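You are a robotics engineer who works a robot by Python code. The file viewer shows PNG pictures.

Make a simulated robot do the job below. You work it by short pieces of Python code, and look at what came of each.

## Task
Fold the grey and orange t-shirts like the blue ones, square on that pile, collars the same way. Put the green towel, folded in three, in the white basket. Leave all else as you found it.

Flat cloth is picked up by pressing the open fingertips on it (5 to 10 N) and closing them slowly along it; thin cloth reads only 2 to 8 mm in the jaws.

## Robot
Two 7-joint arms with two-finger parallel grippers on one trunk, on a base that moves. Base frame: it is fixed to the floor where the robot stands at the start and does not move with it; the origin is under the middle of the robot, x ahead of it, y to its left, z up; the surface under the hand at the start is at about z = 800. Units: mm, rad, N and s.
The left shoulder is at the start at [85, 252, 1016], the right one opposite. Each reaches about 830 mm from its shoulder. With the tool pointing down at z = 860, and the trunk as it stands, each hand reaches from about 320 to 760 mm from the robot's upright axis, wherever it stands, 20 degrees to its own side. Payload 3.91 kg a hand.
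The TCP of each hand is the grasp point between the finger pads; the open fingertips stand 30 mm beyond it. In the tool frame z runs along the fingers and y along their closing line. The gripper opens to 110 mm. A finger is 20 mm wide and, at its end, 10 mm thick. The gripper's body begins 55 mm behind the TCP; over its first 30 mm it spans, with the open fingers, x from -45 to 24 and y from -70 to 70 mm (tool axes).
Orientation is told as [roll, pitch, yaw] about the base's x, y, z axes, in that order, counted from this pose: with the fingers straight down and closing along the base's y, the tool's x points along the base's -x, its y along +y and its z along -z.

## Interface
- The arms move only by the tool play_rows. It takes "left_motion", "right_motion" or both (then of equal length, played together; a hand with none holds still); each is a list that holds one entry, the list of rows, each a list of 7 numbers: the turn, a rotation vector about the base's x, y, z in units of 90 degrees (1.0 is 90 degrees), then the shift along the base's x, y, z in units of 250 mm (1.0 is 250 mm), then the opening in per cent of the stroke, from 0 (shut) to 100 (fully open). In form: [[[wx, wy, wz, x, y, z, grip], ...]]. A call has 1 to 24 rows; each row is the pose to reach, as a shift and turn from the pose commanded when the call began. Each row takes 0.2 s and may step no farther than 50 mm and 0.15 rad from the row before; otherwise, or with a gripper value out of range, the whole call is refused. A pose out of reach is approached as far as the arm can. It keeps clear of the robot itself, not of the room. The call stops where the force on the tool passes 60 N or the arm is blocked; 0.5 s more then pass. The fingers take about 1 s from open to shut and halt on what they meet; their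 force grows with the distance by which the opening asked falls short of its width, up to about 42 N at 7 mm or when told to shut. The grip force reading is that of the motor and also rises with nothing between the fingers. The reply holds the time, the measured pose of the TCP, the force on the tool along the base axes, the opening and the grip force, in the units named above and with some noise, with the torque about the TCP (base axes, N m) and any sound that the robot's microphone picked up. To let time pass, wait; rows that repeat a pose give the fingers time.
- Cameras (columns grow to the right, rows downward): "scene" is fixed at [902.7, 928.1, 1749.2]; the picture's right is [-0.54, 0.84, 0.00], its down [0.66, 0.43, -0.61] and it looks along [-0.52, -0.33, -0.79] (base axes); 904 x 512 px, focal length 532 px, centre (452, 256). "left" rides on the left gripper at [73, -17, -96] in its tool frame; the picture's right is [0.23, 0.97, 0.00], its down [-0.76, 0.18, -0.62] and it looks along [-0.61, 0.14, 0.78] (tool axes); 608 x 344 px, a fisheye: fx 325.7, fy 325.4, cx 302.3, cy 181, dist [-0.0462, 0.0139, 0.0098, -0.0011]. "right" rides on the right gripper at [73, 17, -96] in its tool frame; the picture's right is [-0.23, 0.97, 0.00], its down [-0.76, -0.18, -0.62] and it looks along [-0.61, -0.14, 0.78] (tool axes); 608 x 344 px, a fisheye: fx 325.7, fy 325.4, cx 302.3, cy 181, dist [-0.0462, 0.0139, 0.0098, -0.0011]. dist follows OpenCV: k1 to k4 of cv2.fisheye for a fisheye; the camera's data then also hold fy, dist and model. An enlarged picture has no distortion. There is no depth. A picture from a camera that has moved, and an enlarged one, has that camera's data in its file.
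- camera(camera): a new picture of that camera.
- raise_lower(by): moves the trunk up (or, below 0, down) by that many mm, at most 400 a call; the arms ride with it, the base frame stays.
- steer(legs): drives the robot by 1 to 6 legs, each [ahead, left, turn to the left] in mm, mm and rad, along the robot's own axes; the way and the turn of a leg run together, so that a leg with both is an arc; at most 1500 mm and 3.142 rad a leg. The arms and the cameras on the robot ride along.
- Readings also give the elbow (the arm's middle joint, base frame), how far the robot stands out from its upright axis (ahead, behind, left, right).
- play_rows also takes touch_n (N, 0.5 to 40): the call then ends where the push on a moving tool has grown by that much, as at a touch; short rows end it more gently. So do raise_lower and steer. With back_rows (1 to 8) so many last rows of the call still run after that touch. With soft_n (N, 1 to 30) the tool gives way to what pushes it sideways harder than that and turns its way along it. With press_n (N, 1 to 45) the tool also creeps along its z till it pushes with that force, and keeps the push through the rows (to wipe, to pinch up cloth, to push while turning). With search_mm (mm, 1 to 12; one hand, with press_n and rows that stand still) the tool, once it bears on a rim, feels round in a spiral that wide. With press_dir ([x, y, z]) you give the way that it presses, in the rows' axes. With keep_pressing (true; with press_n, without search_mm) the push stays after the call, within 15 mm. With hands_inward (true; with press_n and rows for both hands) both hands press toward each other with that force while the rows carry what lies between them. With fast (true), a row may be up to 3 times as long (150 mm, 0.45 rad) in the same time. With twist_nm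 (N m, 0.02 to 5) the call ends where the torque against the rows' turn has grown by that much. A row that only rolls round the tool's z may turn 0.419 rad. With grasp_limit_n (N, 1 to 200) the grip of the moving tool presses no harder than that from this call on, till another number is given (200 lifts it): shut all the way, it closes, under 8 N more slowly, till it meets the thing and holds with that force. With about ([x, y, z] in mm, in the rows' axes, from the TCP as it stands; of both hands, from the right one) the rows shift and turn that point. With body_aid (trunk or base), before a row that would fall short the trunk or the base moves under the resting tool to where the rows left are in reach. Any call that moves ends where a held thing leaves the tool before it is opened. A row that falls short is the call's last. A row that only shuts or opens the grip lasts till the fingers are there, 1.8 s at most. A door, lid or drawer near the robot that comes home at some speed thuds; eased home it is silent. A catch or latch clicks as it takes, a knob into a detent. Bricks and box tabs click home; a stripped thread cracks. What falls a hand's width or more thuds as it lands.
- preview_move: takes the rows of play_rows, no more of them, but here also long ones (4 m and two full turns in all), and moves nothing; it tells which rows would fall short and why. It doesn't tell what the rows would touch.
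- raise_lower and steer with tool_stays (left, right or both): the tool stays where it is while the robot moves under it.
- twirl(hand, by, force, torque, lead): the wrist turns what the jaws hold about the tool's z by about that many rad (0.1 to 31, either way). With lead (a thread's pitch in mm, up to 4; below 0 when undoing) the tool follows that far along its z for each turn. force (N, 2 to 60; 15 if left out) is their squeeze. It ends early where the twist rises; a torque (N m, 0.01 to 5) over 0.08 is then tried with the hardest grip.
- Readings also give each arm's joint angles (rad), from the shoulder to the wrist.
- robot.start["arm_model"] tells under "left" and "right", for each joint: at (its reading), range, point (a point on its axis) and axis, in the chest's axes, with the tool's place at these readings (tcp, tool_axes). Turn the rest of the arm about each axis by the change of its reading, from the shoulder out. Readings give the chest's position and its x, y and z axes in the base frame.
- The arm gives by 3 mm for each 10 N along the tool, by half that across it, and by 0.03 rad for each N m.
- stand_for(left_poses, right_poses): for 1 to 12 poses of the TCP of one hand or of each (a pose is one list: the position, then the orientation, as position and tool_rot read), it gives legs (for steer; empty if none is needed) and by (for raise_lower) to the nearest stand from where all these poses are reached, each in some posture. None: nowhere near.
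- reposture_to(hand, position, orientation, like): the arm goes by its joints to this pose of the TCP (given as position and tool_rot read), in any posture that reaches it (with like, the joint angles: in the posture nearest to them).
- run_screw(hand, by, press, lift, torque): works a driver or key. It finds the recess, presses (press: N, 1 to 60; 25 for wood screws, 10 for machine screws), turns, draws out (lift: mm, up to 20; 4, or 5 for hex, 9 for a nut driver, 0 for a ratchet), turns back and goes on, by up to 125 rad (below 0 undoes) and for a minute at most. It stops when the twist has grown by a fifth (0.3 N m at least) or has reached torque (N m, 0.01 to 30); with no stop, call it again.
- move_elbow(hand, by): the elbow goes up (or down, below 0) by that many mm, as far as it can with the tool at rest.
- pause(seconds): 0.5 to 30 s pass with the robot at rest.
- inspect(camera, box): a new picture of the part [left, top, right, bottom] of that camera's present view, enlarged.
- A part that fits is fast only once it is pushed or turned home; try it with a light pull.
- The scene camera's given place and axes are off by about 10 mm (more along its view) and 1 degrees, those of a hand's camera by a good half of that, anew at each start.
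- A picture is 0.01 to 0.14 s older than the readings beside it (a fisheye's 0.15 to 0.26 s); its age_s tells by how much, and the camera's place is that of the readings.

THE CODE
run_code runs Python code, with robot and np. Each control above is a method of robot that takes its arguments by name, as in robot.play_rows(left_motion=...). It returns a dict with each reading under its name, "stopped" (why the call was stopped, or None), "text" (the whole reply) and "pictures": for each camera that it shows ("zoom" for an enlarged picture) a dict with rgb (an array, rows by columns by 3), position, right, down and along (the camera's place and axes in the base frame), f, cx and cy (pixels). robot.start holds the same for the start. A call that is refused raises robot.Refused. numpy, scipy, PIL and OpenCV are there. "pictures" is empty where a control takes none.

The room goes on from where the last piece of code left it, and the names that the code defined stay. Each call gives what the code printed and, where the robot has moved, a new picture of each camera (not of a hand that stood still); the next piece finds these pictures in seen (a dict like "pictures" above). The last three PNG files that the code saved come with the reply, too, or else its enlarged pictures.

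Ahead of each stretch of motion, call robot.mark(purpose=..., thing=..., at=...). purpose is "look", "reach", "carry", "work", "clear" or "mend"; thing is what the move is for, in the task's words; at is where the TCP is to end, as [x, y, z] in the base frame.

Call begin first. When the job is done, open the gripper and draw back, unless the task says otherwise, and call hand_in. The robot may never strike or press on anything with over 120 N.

Request:
begin()

```text
The code runs in /workdir/runs/start0.
t: 0.0
left_position: [375.0, 408.5, 1079.4]
left_tool_rot: [-0.005, 0.004, 0.007]
left_force: [0.0, 0.0, 0.0]
left_wrist_torque: [0.0, 0.0, 0.0]
left_finger_gap: 110.2
left_gripper_force: 0.0
left_joint angles: [0.712, 2.176, 0.286, 1.922, 2.283, -1.689, 0.457]
left_elbow: [93.0, 521.1, 1214.0]
right_position: [507.8, 19.3, 1075.6]
right_tool_rot: [0.007, -0.005, 0.0]
right_force: [0.0, 0.0, 0.0]
right_wrist_torque: [0.0, 0.0, 0.0]
right_finger_gap: 110.2
right_gripper_force: 0.0
right_joint angles: [2.7, 0.079, -1.55, 1.216, -1.1, 1.791, -1.943]
right_elbow: [374.0, -248.0, 1182.9]
trunk travel left (down, up): [-276.0, 238.0]
robot x, y, heading: [0.7, 0.4, -0.002]
stands out: [560.0, 320.0, 600.0, 320.0]
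chest position: [68.3, 0.0, 1027.4]
chest axes: [[0.8205, 0.0, -0.5716], [0.0, 1.0, 0.0], [0.5716, 0.0, 0.8205]]
at 0 s; pictures: scene, right, left
```

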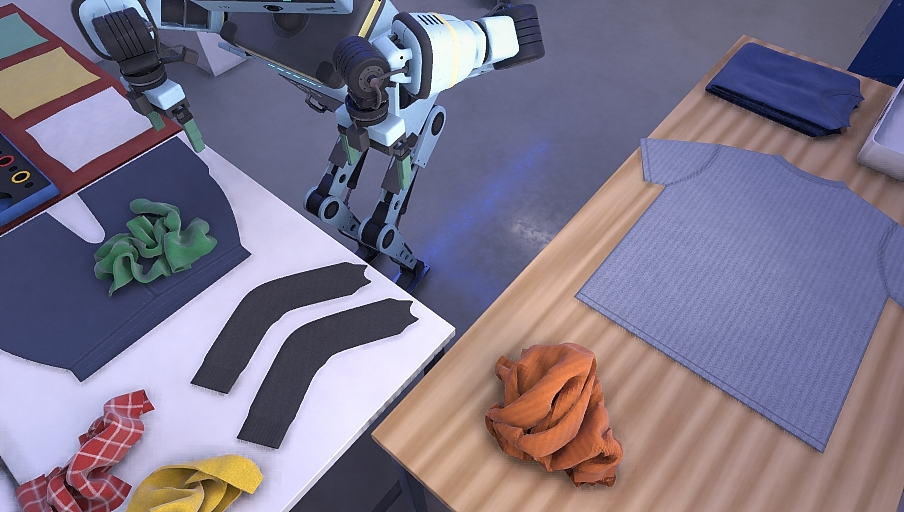

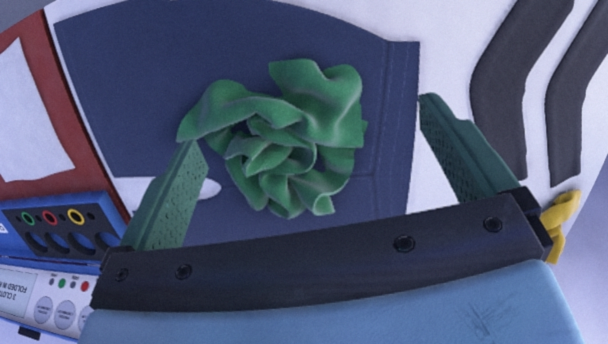

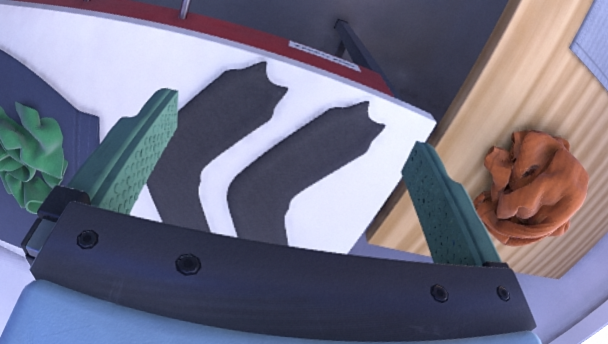

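```python
import json
print(robot.start.keys())
for k,v in robot.start.items():
    if k not in ('pictures','text'): print(k, v)
for c,p in robot.start['pictures'].items():
    print(c, {k:(v if k!='rgb' else v.shape) for k,v in p.items()})
from PIL import Image
r=robot.inspect(camera='scene', box=[660,20,904,200])
print(r['text'])
Image.fromarray(r['pictures']['zoom']['rgb']).save('z1.png')
r=robot.inspect(camera='scene', box=[550,110,904,470])
Image.fromarray(r['pictures']['zoom']['rgb']).save('z2.png')
r=robot.inspect(camera='scene', box=[440,320,680,512])
Image.fromarray(r['pictures']['zoom']['rgb']).save('z3.png')
print({k:(v if k!='rgb' else v.shape) for k,v in r['pictures']['zoom'].items()})
```

```text
dict_keys(['stopped', 'text', 't', 'left_position', 'left_tool_rot', 'left_force', 'left_wrist_torque', 'left_finger_gap', 'left_gripper_force', 'left_joint angles', 'left_elbow', 'right_position', 'right_tool_rot', 'right_force', 'right_wrist_torque', 'right_finger_gap', 'right_gripper_force', 'right_joint angles', 'right_elbow', 'trunk travel left (down, up)', 'robot x, y, heading', 'stands out', 'chest position', 'chest axes', 'pictures', 'arm_model'])
stopped None
t 0.0
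left_position [375.0, 408.5, 1079.4]
left_tool_rot [-0.005, 0.004, 0.007]
left_force [0.0, 0.0, 0.0]
left_wrist_torque [0.0, 0.0, 0.0]
left_finger_gap 110.2
left_gripper_force 0.0
left_joint angles [0.712, 2.176, 0.286, 1.922, 2.283, -1.689, 0.457]
left_elbow [93.0, 521.1, 1214.0]
right_position [507.8, 19.3, 1075.6]
right_tool_rot [0.007, -0.005, 0.0]
right_force [0.0, 0.0, 0.0]
right_wrist_torque [0.0, 0.0, 0.0]
right_finger_gap 110.2
right_gripper_force 0.0
right_joint angles [2.7, 0.079, -1.55, 1.216, -1.1, 1.791, -1.943]
right_elbow [374.0, -248.0, 1182.9]
trunk travel left (down, up) [-276.0, 238.0]
robot x, y, heading [0.7, 0.4, -0.002]
stands out [560.0, 320.0, 600.0, 320.0]
chest position [68.3, 0.0, 1027.4]
chest axes [[0.8205, 0.0, -0.5716], [0.0, 1.0, 0.0], [0.5716, 0.0, 0.8205]]
arm_model {'left': {'at': [0.71227, 2.17608, 0.28658, 1.92091, 2.28341, -1.68913, 0.45815], 'range': [[-1.15192, 2.96706], [-0.40143, 2.56563], [-2.56563, 2.56563], [0.03491, 2.51327], [-2.86234, 2.86234], [-2.00713, 2.00713], [-3.00197, 3.00197]], 'point': [[20.0, 182.0, 0.0], [20.0, 252.0, 0.0], [-17.1, 334.1, 43.0], [-86.5, 520.9, 167.4], [-25.6, 499.8, 247.4], [113.7, 409.3, 374.1], [145.0, 409.1, 328.9]], 'axis': [[0.0, -1.0, 0.0], [0.7569, 0.0, 0.6536], [0.3719, -0.8224, -0.4306], [0.7295, 0.5457, -0.4122], [-0.6667, 0.4331, -0.6065], [-0.3616, -0.8996, -0.2449], [-0.5684, 0.0045, 0.8227]], 'slides': [False, False, False, False, False, False, False], 'tcp': [221.7, 408.5, 217.8], 'tool_axes': [[-0.8227, -0.0062, -0.5684], [-0.0025, 1.0, -0.0072], [0.5684, -0.0045, -0.8227]]}, 'right': {'at': [2.70002, 0.07889, -1.54968, 1.21702, -1.09921, 1.79036, -1.94255], 'range': [[-1.15192, 2.96706], [-0.40143, 2.56563], [-2.56563, 2.56563], [0.03491, 2.51327], [-2.86234, 2.86234], [-2.00713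, 2.00713], [-3.00197, 3.00197]], 'point': [[20.0, -182.0, 0.0], [20.0, -252.0, 0.0], [62.5, -259.9, 90.0], [162.2, -248.3, 302.3], [189.9, -171.7, 365.0], [223.6, 18.0, 445.9], [255.3, 18.3, 401.0]], 'axis': [[0.0, -1.0, 0.0], [0.9041, 0.0, -0.4274], [0.4261, -0.0787, 0.9013], [-0.9046, -0.0211, 0.4258], [0.1612, 0.9076, 0.3875], [-0.7625, 0.3639, -0.535], [0.5764, 0.0066, -0.8171]], 'slides': [False, False, False, False, False, False, False], 'tcp': [333.1, 19.2, 290.7], 'tool_axes': [[-0.8171, 0.0007, -0.5765], [-0.0033, 1.0, 0.0058], [0.5764, 0.0066, -0.8171]]}}
scene {'position': array([ 902.7,  928.1, 1749.2]), 'right': array([-0.5429,  0.8398,  0.    ]), 'down': array([ 0.663 ,  0.4286, -0.6138]), 'along': array([-0.5155, -0.3332, -0.7895]), 'f': 532.4, 'cx': 452.0, 'cy': 256.0, 'age_s': 0.065, 'rgb': (512, 904, 3)}
right {'position': array([ 434.5,   35. , 1170.2]), 'right': array([0.2266, 0.974 , 0.0081]), 'down': array([ 0.7581, -0.1816,  0.6263]), 'along': array([ 0.6115, -0.1358, -0.7795]), 'f': 325.7, 'cx': 302.3, 'cy': 181.0, 'fy': 325.4, 'dist': array([-0.0462,  0.0139,  0.0098, -0.0011]), 'model': 'fisheye', 'age_s': 0.241, 'rgb': (344, 608, 3)}
left {'position': array([ 302.6,  391.8, 1175.4]), 'right': array([-0.2343,  0.9721, -0.0029]), 'down': array([0.7628, 0.1857, 0.6193]), 'along': array([ 0.6026,  0.1429, -0.7852]), 'f': 325.7, 'cx': 302.3, 'cy': 181.0, 'fy': 325.4, 'dist': array([-0.0462,  0.0139,  0.0098, -0.0011]), 'model': 'fisheye', 'age_s': 0.176, 'rgb': (344, 608, 3)}
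2.84 times; it has an f, cx and cy of its own
{'position': array([ 902.7,  928.1, 1749.2]), 'right': array([-0.5429,  0.8398,  0.    ]), 'down': array([ 0.663 ,  0.4286, -0.6138]), 'along': array([-0.5155, -0.3332, -0.7895]), 'f': 1419.7, 'cx': 164.0, 'cy': -170.7, 'age_s': 0.065, 'rgb': (512, 904, 3)}
at 0 s; pictures: z1.png, z2.png, z3.png
```

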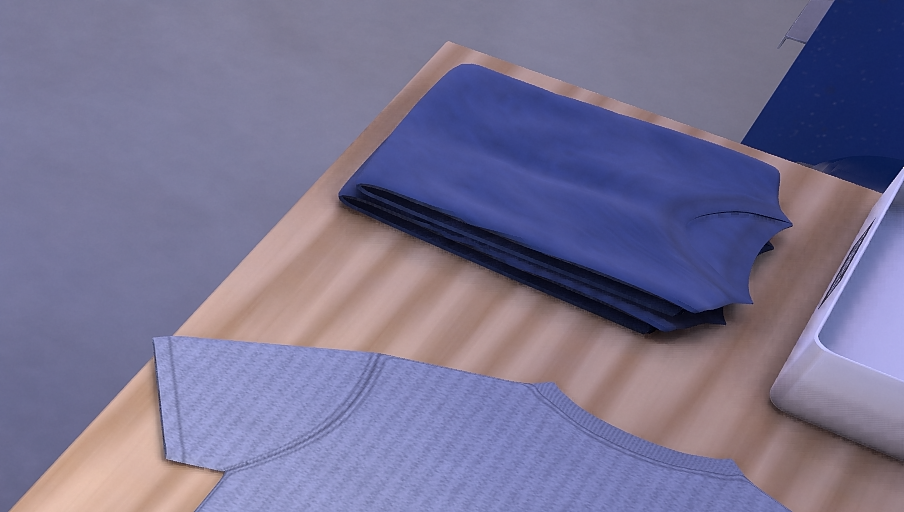

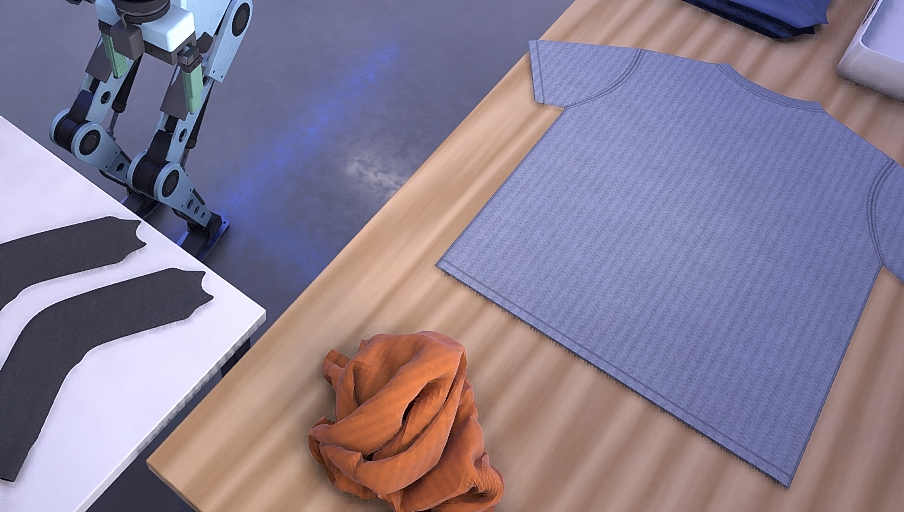

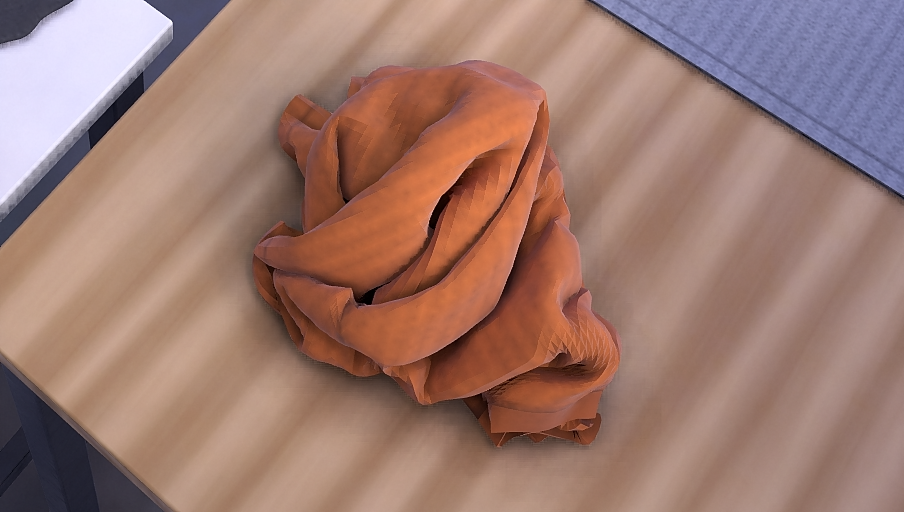

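```python
import cv2, numpy as np
from PIL import Image, ImageDraw
np.set_printoptions(precision=1, suppress=True, linewidth=150)
def ray(p,u,v):
    if p.get('model')=='fisheye':
        K=np.array([[p['f'],0,p['cx']],[0,p['fy'],p['cy']],[0,0,1]])
        x,y=cv2.fisheye.undistortPoints(np.array([[[u,v]]],float),K,np.array(p['dist'],float))[0,0]
    else:
        x=(u-p['cx'])/p['f']; y=(v-p['cy'])/p.get('fy',p['f'])
    d=x*np.array(p['right'])+y*np.array(p['down'])+np.array(p['along'])
    return d/np.linalg.norm(d)
def hit(p,u,v,z):
    d=ray(p,u,v); o=np.array(p['position'],float)
    return o+d*(z-o[2])/d[2]
def proj(p,P):
    P=np.asarray(P,float); q=P-np.array(p['position'])
    x=q@np.array(p['right']); y=q@np.array(p['down']); z=q@np.array(p['along'])
    if p.get('model')=='fisheye':
        r=np.hypot(x,y); th=np.arctan2(r,z); k=p['dist']
        td=th*(1+k[0]*th**2+k[1]*th**4+k[2]*th**6+k[3]*th**8)
        s=td/np.maximum(r,1e-9)
        u=p['f']*x*s+p['cx']; v=p['fy']*y*s+p['cy']
        bad=th>1.45
    else:
        u=p['f']*x/z+p['cx']; v=p.get('fy',p['f'])*y/z+p['cy']; bad=z<=0
    u=np.where(bad,-1e4,u); v=np.where(bad,-1e4,v)
    return np.stack([u,v],-1)
def tri(obs):
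    A=np.zeros((3,3)); b=np.zeros(3)
    for p,u,v in obs:
        d=ray(p,u,v); M=np.eye(3)-np.outer(d,d); A+=M; b+=M@np.array(p['position'])
    X=np.linalg.solve(A,b)
    res=[np.linalg.norm(np.cross(ray(p,u,v),X-np.array(p['position']))) for p,u,v in obs]
    return X,np.array(res)
def topdown(p,z,x0,x1,y0,y1,s=1.0,grid=100,name=None):
    # picture: right=+x, up=+y
    W=int((x1-x0)*s); H=int((y1-y0)*s)
    X,Y=np.meshgrid(x0+(np.arange(W)+.5)/s, y1-(np.arange(H)+.5)/s)
    uv=proj(p,np.stack([X,Y,np.full_like(X,z)],-1)).astype(np.float32)
    im=cv2.remap(p['rgb'],uv[...,0],uv[...,1],cv2.INTER_CUBIC)
    if grid:
        im=im.copy(); ov=im.copy()
        for x in range(int(np.ceil(x0/grid)*grid),int(x1),grid):
            cv2.line(ov,(int((x-x0)*s),0),(int((x-x0)*s),H),(255,255,0),1)
        for y in range(int(np.ceil(y0/grid)*grid),int(y1),grid):
            cv2.line(ov,(0,int((y1-y)*s)),(W,int((y1-y)*s)),(255,255,0),1)
        im=cv2.addWeighted(ov,0.3,im,0.7,0)
        for x in range(int(np.ceil(x0/grid)*grid),int(x1),grid):
            cv2.putText(im,str(x),(int((x-x0)*s)+2,12),cv2.FONT_HERSHEY_SIMPLEX,0.4,(255,255,0),1,cv2.LINE_AA)
        for y in range(int(np.ceil(y0/grid)*grid),int(y1),grid):
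            cv2.putText(im,str(y),(2,int((y1-y)*s)-2),cv2.FONT_HERSHEY_SIMPLEX,0.4,(255,255,0),1,cv2.LINE_AA)
    if name: Image.fromarray(im).save(name)
    return im
S0=robot.start['pictures']['scene']; L0=robot.start['pictures']['left']; R0=robot.start['pictures']['right']
topdown(S0,800,-1300,1200,-600,1700,0.5,name='t1.png')
topdown(L0,800,-100,1000,-100,1200,0.7,name='t2.png')
topdown(R0,800,200,1100,-700,600,0.7,name='t3.png')
print(tri([(S0,455,330),(L0,436,121)]))
print(tri([(S0,372,435),(L0,367,243)]))
print(tri([(S0,576,296),(L0,571,48)]))
```

```text
(array([442.6, 627.1, 790.1]), array([9.6, 9.6]))
(array([704.3, 617.2, 790.7]), array([8.7, 8.7]))
(array([241.7, 803.7, 795.6]), array([13., 13.]))
at 0 s; pictures: t1.png, t2.png, t3.png
```

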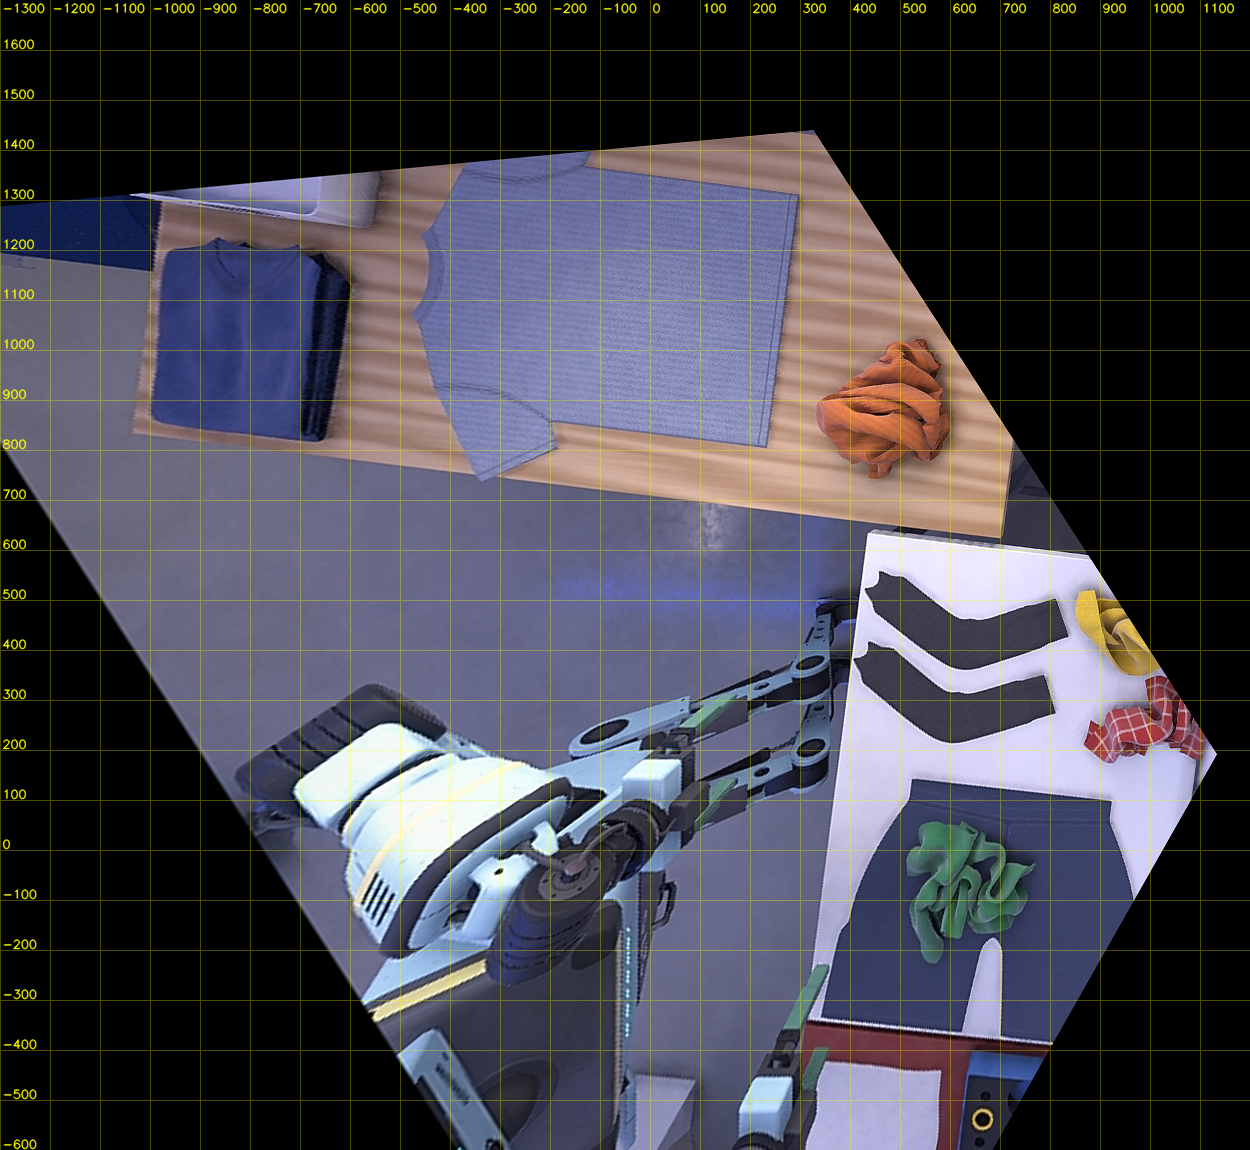

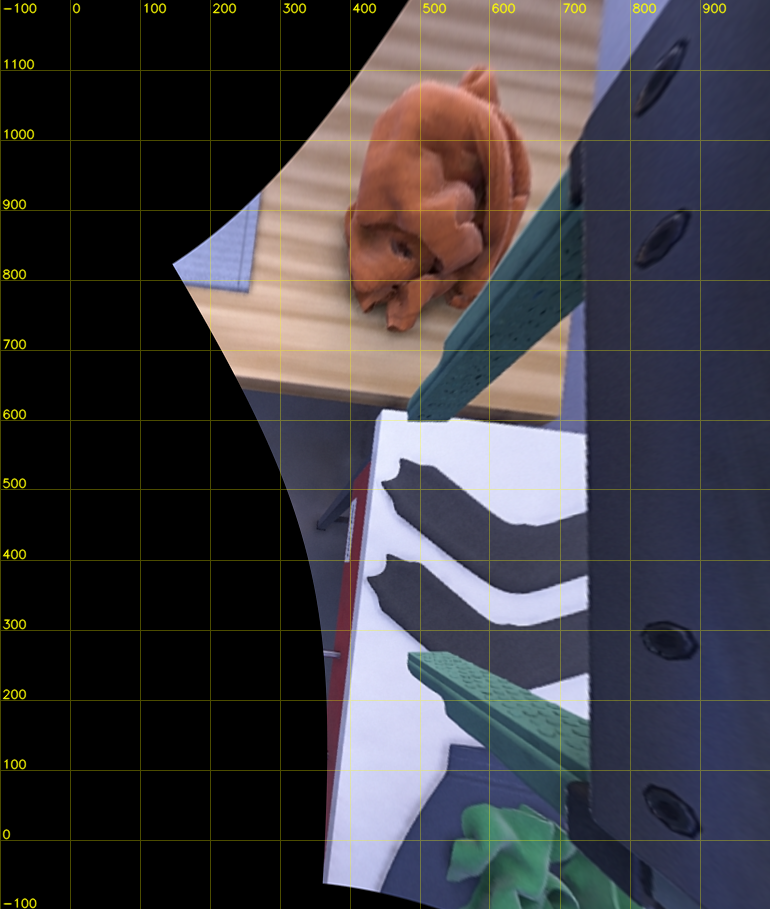

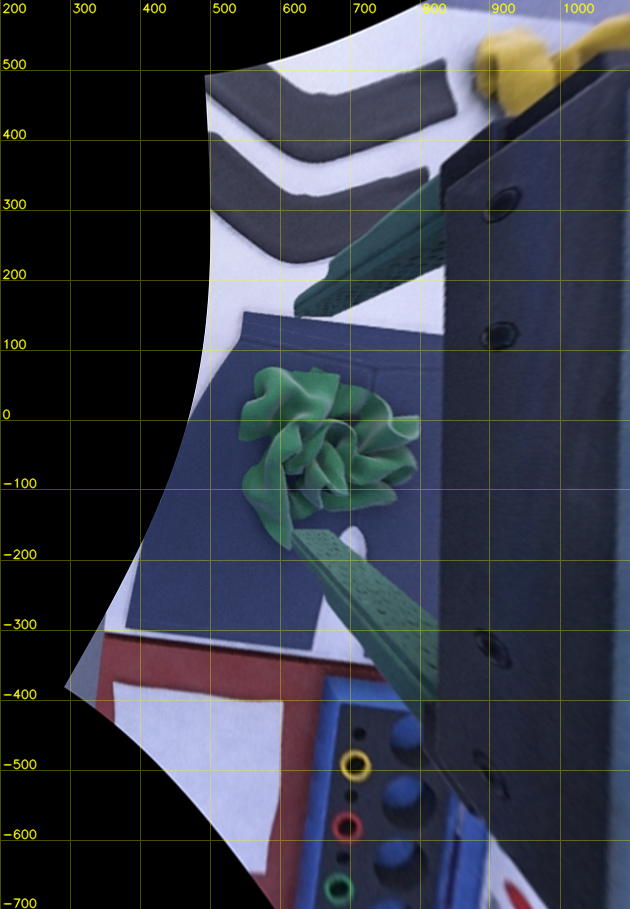

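```python
def zoom(cam,box,name=None):
    r=robot.inspect(camera=cam, box=[int(b) for b in box]); p=r['pictures']['zoom']
    if name: Image.fromarray(p['rgb']).save(name)
    return p
Zb=zoom('scene',[700,35,875,140],'z1.png')
Zg=zoom('scene',[80,185,235,305],'z2.png')
Zr=zoom('right',[160,40,400,230],'z3.png')
```

```text
at 0 s; pictures: z1.png, z2.png, z3.png
```

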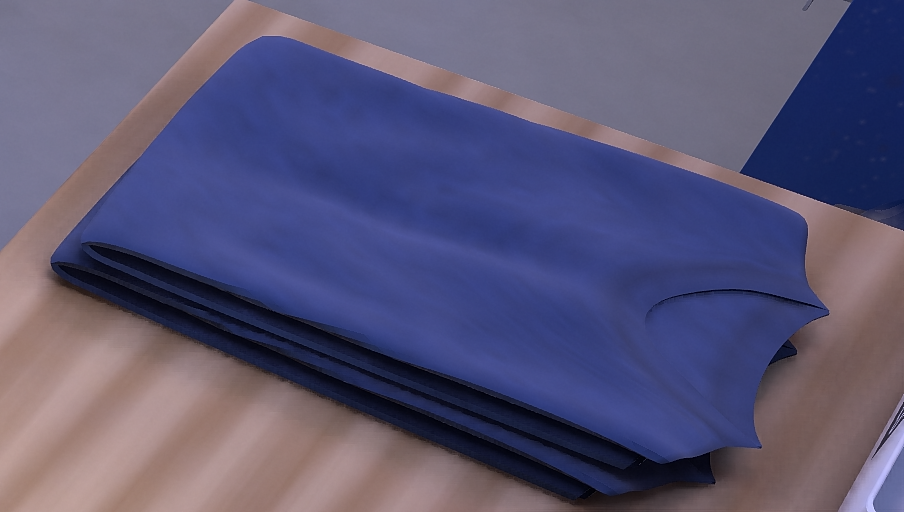

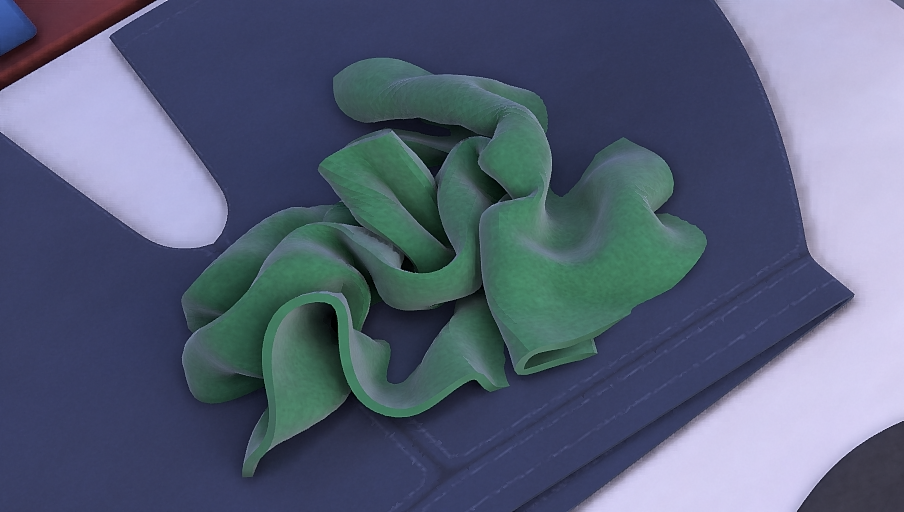

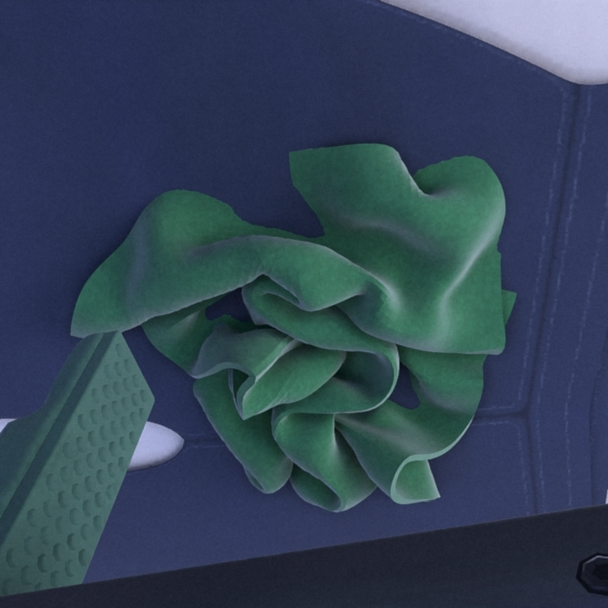

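```python
Z=zoom('right',[0,190,160,344],'z1.png')
Z=zoom('scene',[770,70,880,145],'z2.png')
Z=zoom('left',[270,20,380,90],'z3.png')
```

```text
at 0 s; pictures: z1.png, z2.png, z3.png
```

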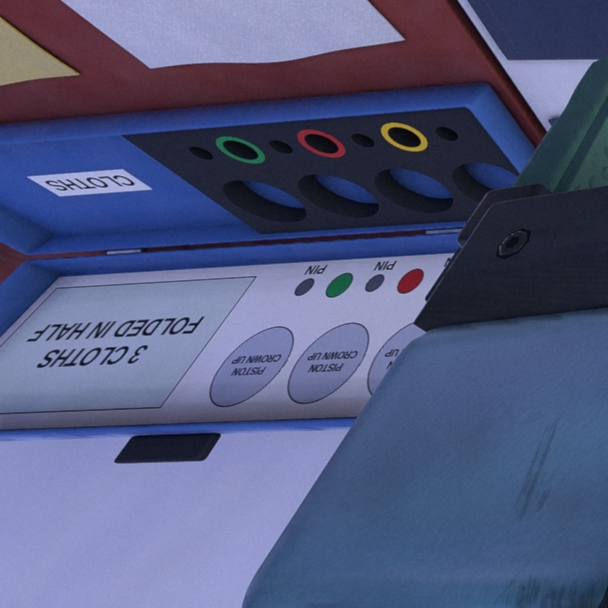

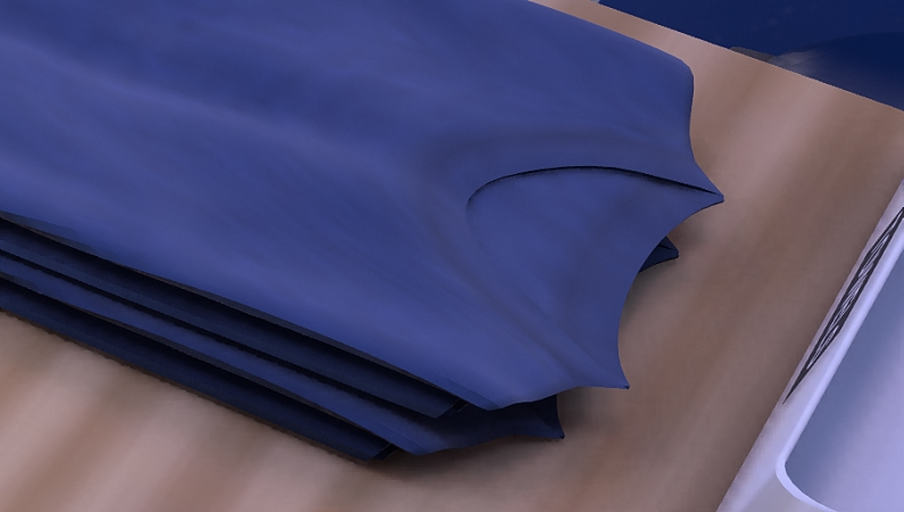

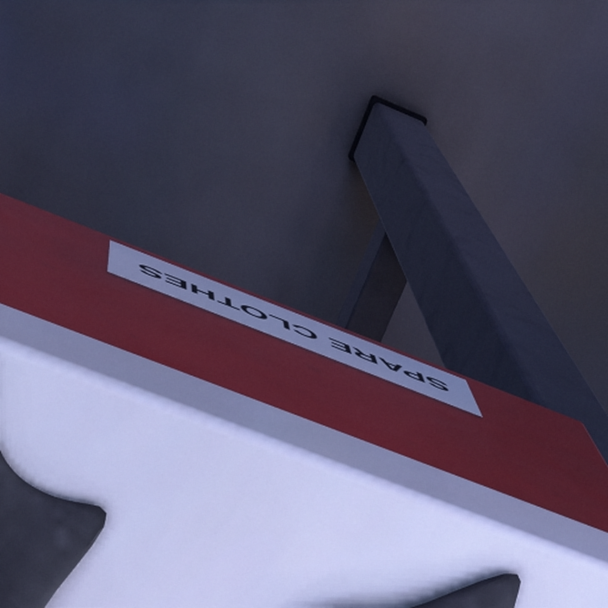

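```python
Zs=zoom('scene',[550,110,904,470])
for n,(u,v) in dict(tabFR=(372,435),tabFL=(744,35),tabR=(455,512),tabL=(895,88)).items():
    print(n,hit(S0,u,v,795))
for n,(u,v) in dict(hemN=(436,265),hemF=(789,488),pitN=(565,108),slvN1=(536,102),slvN2=(529,41),shN=(643,49),colN=(728,64),colF=(820,102),shF=(893,160),pitF=(882,264)).items():
    print(n,hit(Zs,u,v,797))
for z in (815,825,835,845):
    print(z)
    for n,(u,v) in dict(foldR=(82,246),foldL=(265,35),shL=(806,218),colL=(829,313),colR=(761,446),shR=(660,463),hemR=(627,469)).items():
        print('  ',n,hit(Zb,u,v,z))
for n,(u,v) in dict(foldR=(52,266),colR=(715,484),shR=(612,495),hemR=(578,501),colL=(797,354)).items():
    print('low',n,hit(Zb,u,v,800),hit(Zb,u,v,815))
```

```text
tabFR [700.5 626.  795. ]
tabFL [-1039.7   838.    795. ]
tabR [727.  820.4 795. ]
tabL [-981.4 1297.   795. ]
hemN [230.1 806.4 797. ]
hemF [ 295.5 1312.9  797. ]
pitN [-199.7  857.4  797. ]
slvN1 [-186.3  808.8  797. ]
slvN2 [-338.9  738.2  797. ]
shN [-434.4  928.8  797. ]
colN [-477.9 1074.1  797. ]
colF [-461.7 1234.9  797. ]
shF [-378.2 1360.   797. ]
pitF [-136.1 1369.6  797. ]
815
   foldR [-661.4  832.1  815. ]
   foldL [-963.7  865.2  815. ]
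   shL [-931.7 1196.8  815. ]
   colL [-834.2 1222.4  815. ]
   colR [-678.6 1207.9  815. ]
   shR [-631.8 1162.8  815. ]
   hemR [-616.2 1148.3  815. ]
825
   foldR [-644.7  833.1  825. ]
   foldL [-943.7  865.8  825. ]
   shL [-912.1 1194.   825. ]
   colL [-815.6 1219.3  825. ]
   colR [-661.6 1204.9  825. ]
   shR [-615.3 1160.3  825. ]
   hemR [-599.9 1145.9  825. ]
835
   foldR [-627.9  834.1  835. ]
   foldL [-923.7  866.5  835. ]
   shL [-892.5 1191.1  835. ]
   colL [-797.  1216.1  835. ]
   colR [-644.7 1201.9  835. ]
   shR [-598.9 1157.8  835. ]
   hemR [-583.7 1143.6  835. ]
845
   foldR [-611.2  835.1  845. ]
   foldL [-903.7  867.2  845. ]
   shL [-872.8 1188.2  845. ]
   colL [-778.4 1213.   845. ]
   colR [-627.8 1198.9  845. ]
   shR [-582.5 1155.3  845. ]
   hemR [-567.4 1141.2  845. ]
low foldR [-655.9  821.1  800. ] [-631.2  822.8  815. ]
low colR [-653.5 1195.9  800. ] [-628.9 1191.6  815. ]
low shR [-611.8 1148.9  800. ] [-587.8 1145.4  815. ]
low hemR [-595.9 1133.9  800. ] [-572.2 1130.6  815. ]
low colL [-808.1 1216.9  800. ] [-781.  1212.4  815. ]
at 0 s; pictures: 011_zoom.png
```

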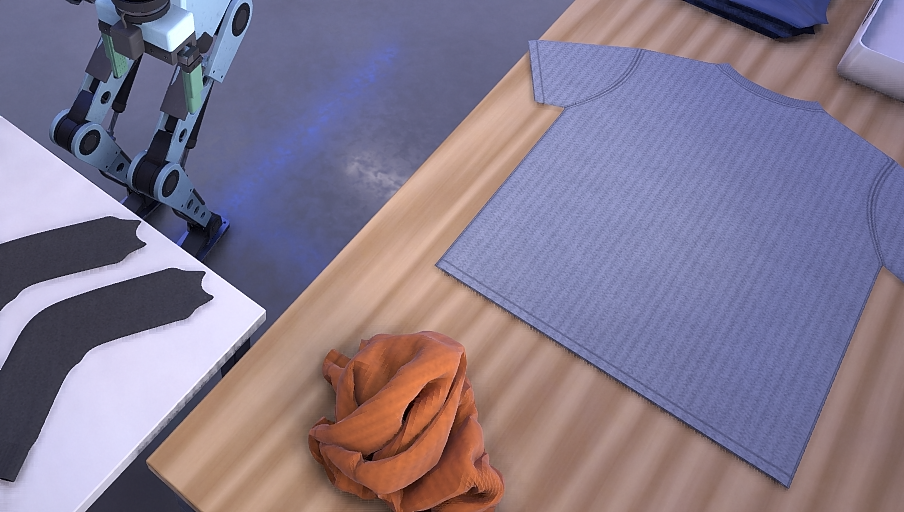

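```python
TH=np.radians(-6.95)
Uh=np.array([np.cos(TH),np.sin(TH),0]); Vh=np.array([-np.sin(TH),np.cos(TH),0]); Zh=np.array([0,0,1.])
RT=np.stack([Uh,Vh,Zh],1)
def B(U,V,z): return RT@np.array([U,V,z],float)
def T(P): return np.asarray(P,float)@RT
for x in (700,750,800,850,900,950,1000):
    for pitch in (0,-0.5,-0.8):
        r=robot.stand_for(left_poses=[[x,250,830,0,pitch,0]])
        print(x,pitch,r['text'])
Z=zoom('scene',[200,0,560,310],'z1.png')
```

```text
700 0 legs: [[150.0, 0.0, 0.0]]
by: 0.0
700 -0.5 legs: []
by: -100.0
700 -0.8 legs: []
by: 0.0
750 0 legs: [[150.0, 0.0, 0.0]]
by: 0.0
750 -0.5 legs: [[75.0, 0.0, 0.0]]
by: 0.0
750 -0.8 legs: []
by: -100.0
800 0 legs: [[225.0, 0.0, 0.0]]
by: 0.0
800 -0.5 legs: [[150.0, 0.0, 0.0]]
by: 0.0
800 -0.8 legs: [[75.0, 0.0, 0.0]]
by: 0.0
850 0 legs: [[225.0, 0.0, 0.0], [0.0, 0.0, -0.262]]
by: 0.0
850 -0.5 legs: [[150.0, 0.0, 0.0]]
by: -100.0
850 -0.8 legs: [[150.0, 0.0, 0.0]]
by: 0.0
900 0 legs: [[225.0, 0.0, 0.0], [0.0, 0.0, -0.524]]
by: 0.0
900 -0.5 legs: [[225.0, 0.0, 0.0]]
by: 0.0
900 -0.8 legs: [[150.0, 0.0, 0.0]]
by: -100.0
950 0 legs: [[300.0, 150.0, 0.0], [0.0, 0.0, -0.262]]
by: 0.0
950 -0.5 legs: [[225.0, 0.0, 0.0], [0.0, 0.0, -0.262]]
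by: 0.0
950 -0.8 legs: [[225.0, 0.0, 0.0]]
by: 0.0
1000 0 legs: [[300.0, 150.0, 0.0], [0.0, 0.0, -0.524]]
by: 100.0
1000 -0.5 legs: [[225.0, 0.0, 0.0], [0.0, 0.0, -0.524]]
by: 0.0
1000 -0.8 legs: [[225.0, 0.0, 0.0], [0.0, 0.0, -0.262]]
by: 0.0
at 0 s; pictures: scene, z1.png
```

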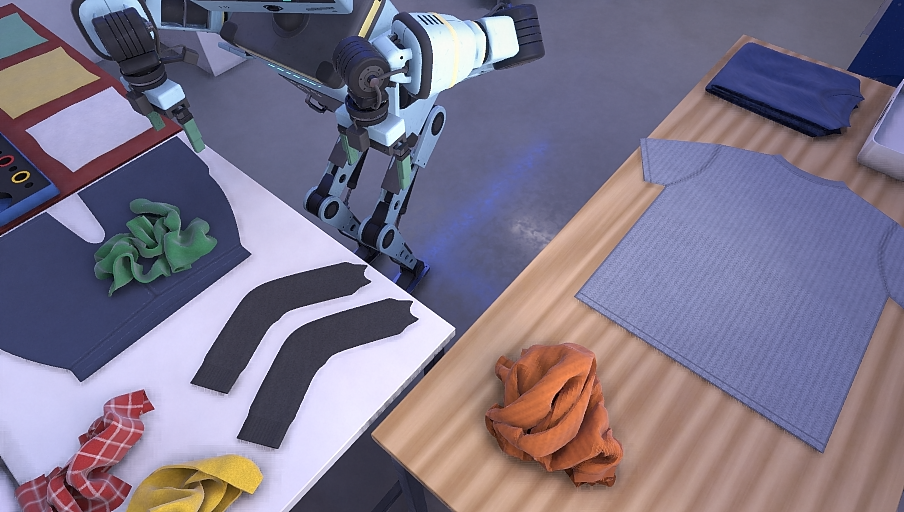

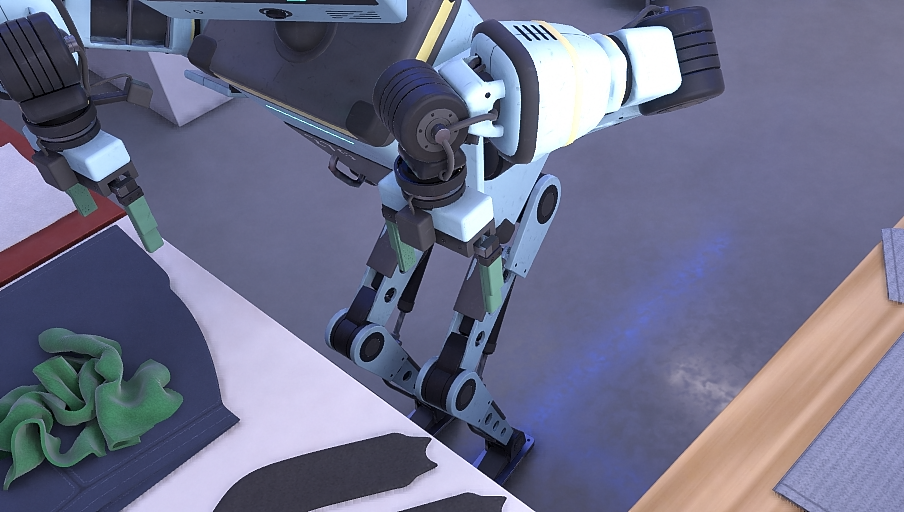

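```python
def hity(p,u,v,y):
    d=ray(p,u,v); o=np.array(p['position'],float); return o+d*(y-o[1])/d[1]
Zr_=Z
for n,(u,v,y) in dict(handle=(340,180,0),light=(315,130,0),speaker=(300,35,0),cam=(277,13,0),kneeL=(420,385,110),kneeR=(325,330,-110),hipL=(547,203,160),toeL=(490,480,130),heelL=(530,440,130),torsoL=(390,140,130),torsoR=(195,55,-130)).items():
    print(n,hity(Zr_,u,v,y))
# what does the planner say about trunk heights
for dz in (-200,-250,-300):
  for dx in (250,300,350,400):
    r=robot.preview_move(left_motion=[[[0,-0.5,0,dx/250,-150/250,dz/250,100]]])
    print(dx,dz,r['text'])
Z=zoom('scene',[260,20,420,150],'z1.png')
```

```text
handle [134.9   0.  893. ]
light [157.6  -0.  995.3]
speaker [ 141.3   -0.  1132.7]
cam [ 169.2    0.  1174.9]
kneeL [158.7 110.  489.9]
kneeR [ 168.7 -110.   522.5]
hipL [-202.6  160.   694.4]
toeL [ 21.5 130.   18.9]
heelL [-144.1  130.    -8.8]
torsoL [ 137.8  130.  1015.2]
torsoR [ 221.9 -130.  1102.4]
250 -200 every row is in reach
300 -200 every row is in reach
350 -200 every row is in reach
400 -200 every row is in reach
250 -250 every row is in reach
300 -250 every row is in reach
350 -250 every row is in reach
400 -250 every row is in reach
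250 -300 every row is in reach
300 -300 every row is in reach
350 -300 every row is in reach
400 -300 every row is in reach
at 0 s; pictures: scene, z1.png
```

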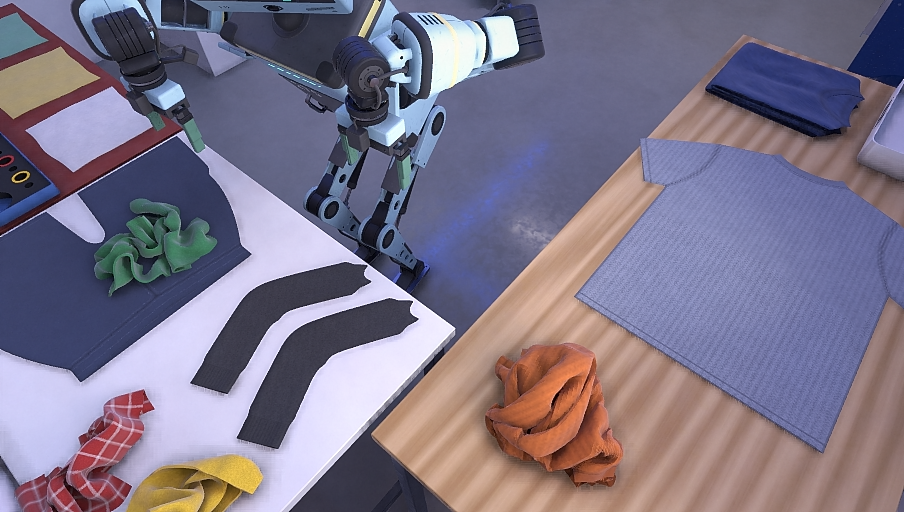

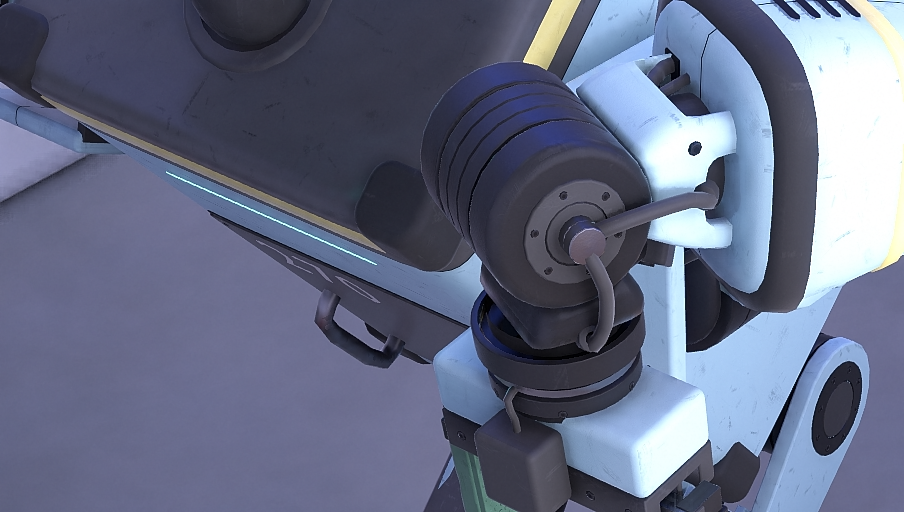

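```python
from scipy.spatial.transform import Rotation as Ro, Slerp
from scipy.interpolate import PchipInterpolator, CubicSpline
R00=np.diag([-1.,1,-1])
ST=dict(robot.start)
def upd(r):
    for k,v in r.items():
        if k not in('pictures',): ST[k]=v
    return r
def rpy2R(a): return Ro.from_euler('xyz',a).as_matrix()@R00
def R2rpy(R): return Ro.from_matrix(R@R00).as_euler('xyz')
def pos(h): return np.array(ST[h+'_position'],float)
def rot(h): return rpy2R(ST[h+'_tool_rot'])
HEAD=TH+np.pi/2
def base():
    x,y,a=ST['robot x, y, heading']; t=T([x,y,0]); return np.array([t[0],t[1],np.degrees(a-HEAD)])
def leg_to(U,V,dh=0,frm=None):
    x,y,a=ST['robot x, y, heading'] if frm is None else frm
    P=B(U,V,0); d=np.array([P[0]-x,P[1]-y]); c,s=np.cos(a),np.sin(a)
    d=np.array([c*d[0]+s*d[1],-s*d[0]+c*d[1]]); th=HEAD+np.radians(dh)-a
    if abs(th)>1e-4:
        M=np.array([[np.sin(th),-(1-np.cos(th))],[1-np.cos(th),np.sin(th)]])/th
        d=np.linalg.solve(M,d)
    return [float(d[0]),float(d[1]),float(th)]
def show(r=None):
    if r is not None and r.get('stopped'): print('STOPPED',r['stopped'])
    for h in('left','right'):
        R=RT.T@rot(h)
        print(h,'UVz',T(pos(h)),'z',np.round(R[:,2],2).tolist(),'y',np.round(R[:,1],2).tolist(),'F',T(ST[h+'_force']),'gap',ST[h+'_finger_gap'],'gf',ST[h+'_gripper_force'],'q',np.round(ST[h+'_joint angles'],2).tolist(),'elb',T(ST[h+'_elbow']))
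    print('base',base(),'chest',T(ST['chest position']),'t',ST['t'],'trunk',ST['trunk travel left (down, up)'])
def top(p,z,U0,U1,V0,V1,s=1.0,grid=100,name=None):
    q=dict(p)
    for k in('position','right','down','along'): q[k]=T(p[k])
    return topdown(q,z,U0,U1,V0,V1,s,grid,name)
lg=leg_to(-140,370); print(lg)
robot.mark(purpose='reach',thing='grey t-shirt',at=B(-548,745,1079).tolist())
r=upd(robot.steer(legs=[lg])); print(r['text']); show(r)
```

```text
[200.16932617376278, 383.21726675254297, 1.4514959437812907]
t: 4.3
left_position: [-471.6, 799.7, 1079.1]
left_tool_rot: [-0.005, 0.003, 1.475]
left_force: [-0.2, 0.0, 0.0]
left_wrist_torque: [-0.01, -0.02, 0.0]
left_finger_gap: 110.2
left_gripper_force: 0.0
left_joint angles: [0.712, 2.176, 0.286, 1.922, 2.283, -1.689, 0.459]
left_elbow: [-612.0, 531.1, 1214.0]
right_position: [-70.9, 892.8, 1075.5]
right_tool_rot: [0.007, -0.005, 1.468]
right_force: [-0.4, -0.2, -0.2]
right_wrist_torque: [0.03, -0.05, 0.0]
right_finger_gap: 110.2
right_gripper_force: 0.1
right_joint angles: [2.7, 0.079, -1.55, 1.216, -1.1, 1.791, -1.943]
right_elbow: [182.0, 732.0, 1182.8]
trunk travel left (down, up): [-276.0, 238.0]
robot x, y, heading: [-100.9, 385.0, 1.466]
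stands out: [560.0, 320.0, 600.0, 320.0]
chest position: [-96.7, 453.2, 1027.6]
chest axes: [[0.0837, 0.8162, -0.5717], [-0.9948, 0.1018, -0.0003], [0.058, 0.5687, 0.8205]]
cut short: leg 1
left UVz [-564.9  736.8 1079.1] z [0.01, -0.0, -1.0] y [-1.0, -0.03, -0.0] F [-0.2 -0.   0. ] gap 110.2 gf 0.0 q [0.71, 2.18, 0.29, 1.92, 2.28, -1.69, 0.46] elb [-671.8  453.1 1214. ]
right UVz [-178.4  877.7 1075.5] z [-0.01, 0.0, -1.0] y [-1.0, -0.02, 0.01] F [-0.4 -0.2 -0.2] gap 110.2 gf 0.1 q [2.7, 0.08, -1.55, 1.22, -1.1, 1.79, -1.94] elb [  92.1  748.6 1182.8]
base [-146.7  370.     0.9] chest [-150.8  438.2 1027.6] t 4.3 trunk [-276.0, 238.0]
at 4 s; pictures: scene, right, left
```

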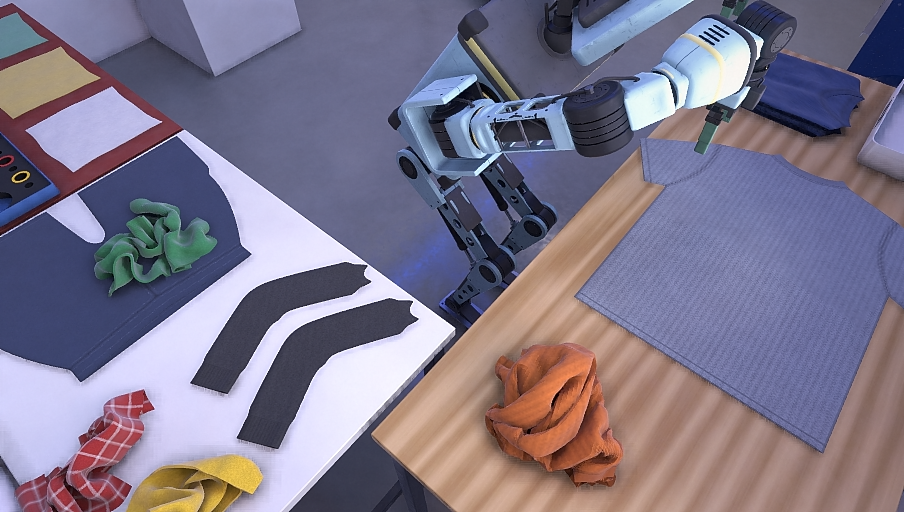

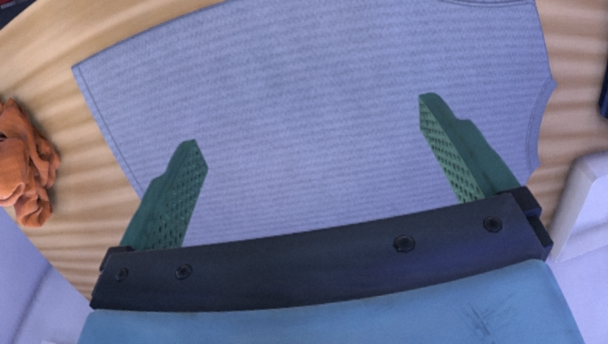

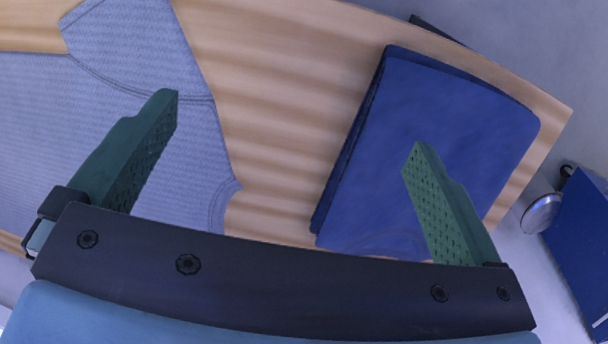

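```python
L1=seen['left']; R1=seen['right']; S1=seen['scene']
top(L1,797,-1200,0,600,1400,0.9,name='t1.png')
top(R1,797,-800,500,600,1500,0.9,name='t2.png')
ZL1=zoom('left',[290,10,590,290],'z1.png')
```

```text
at 4 s; pictures: t1.png, t2.png, z1.png
```

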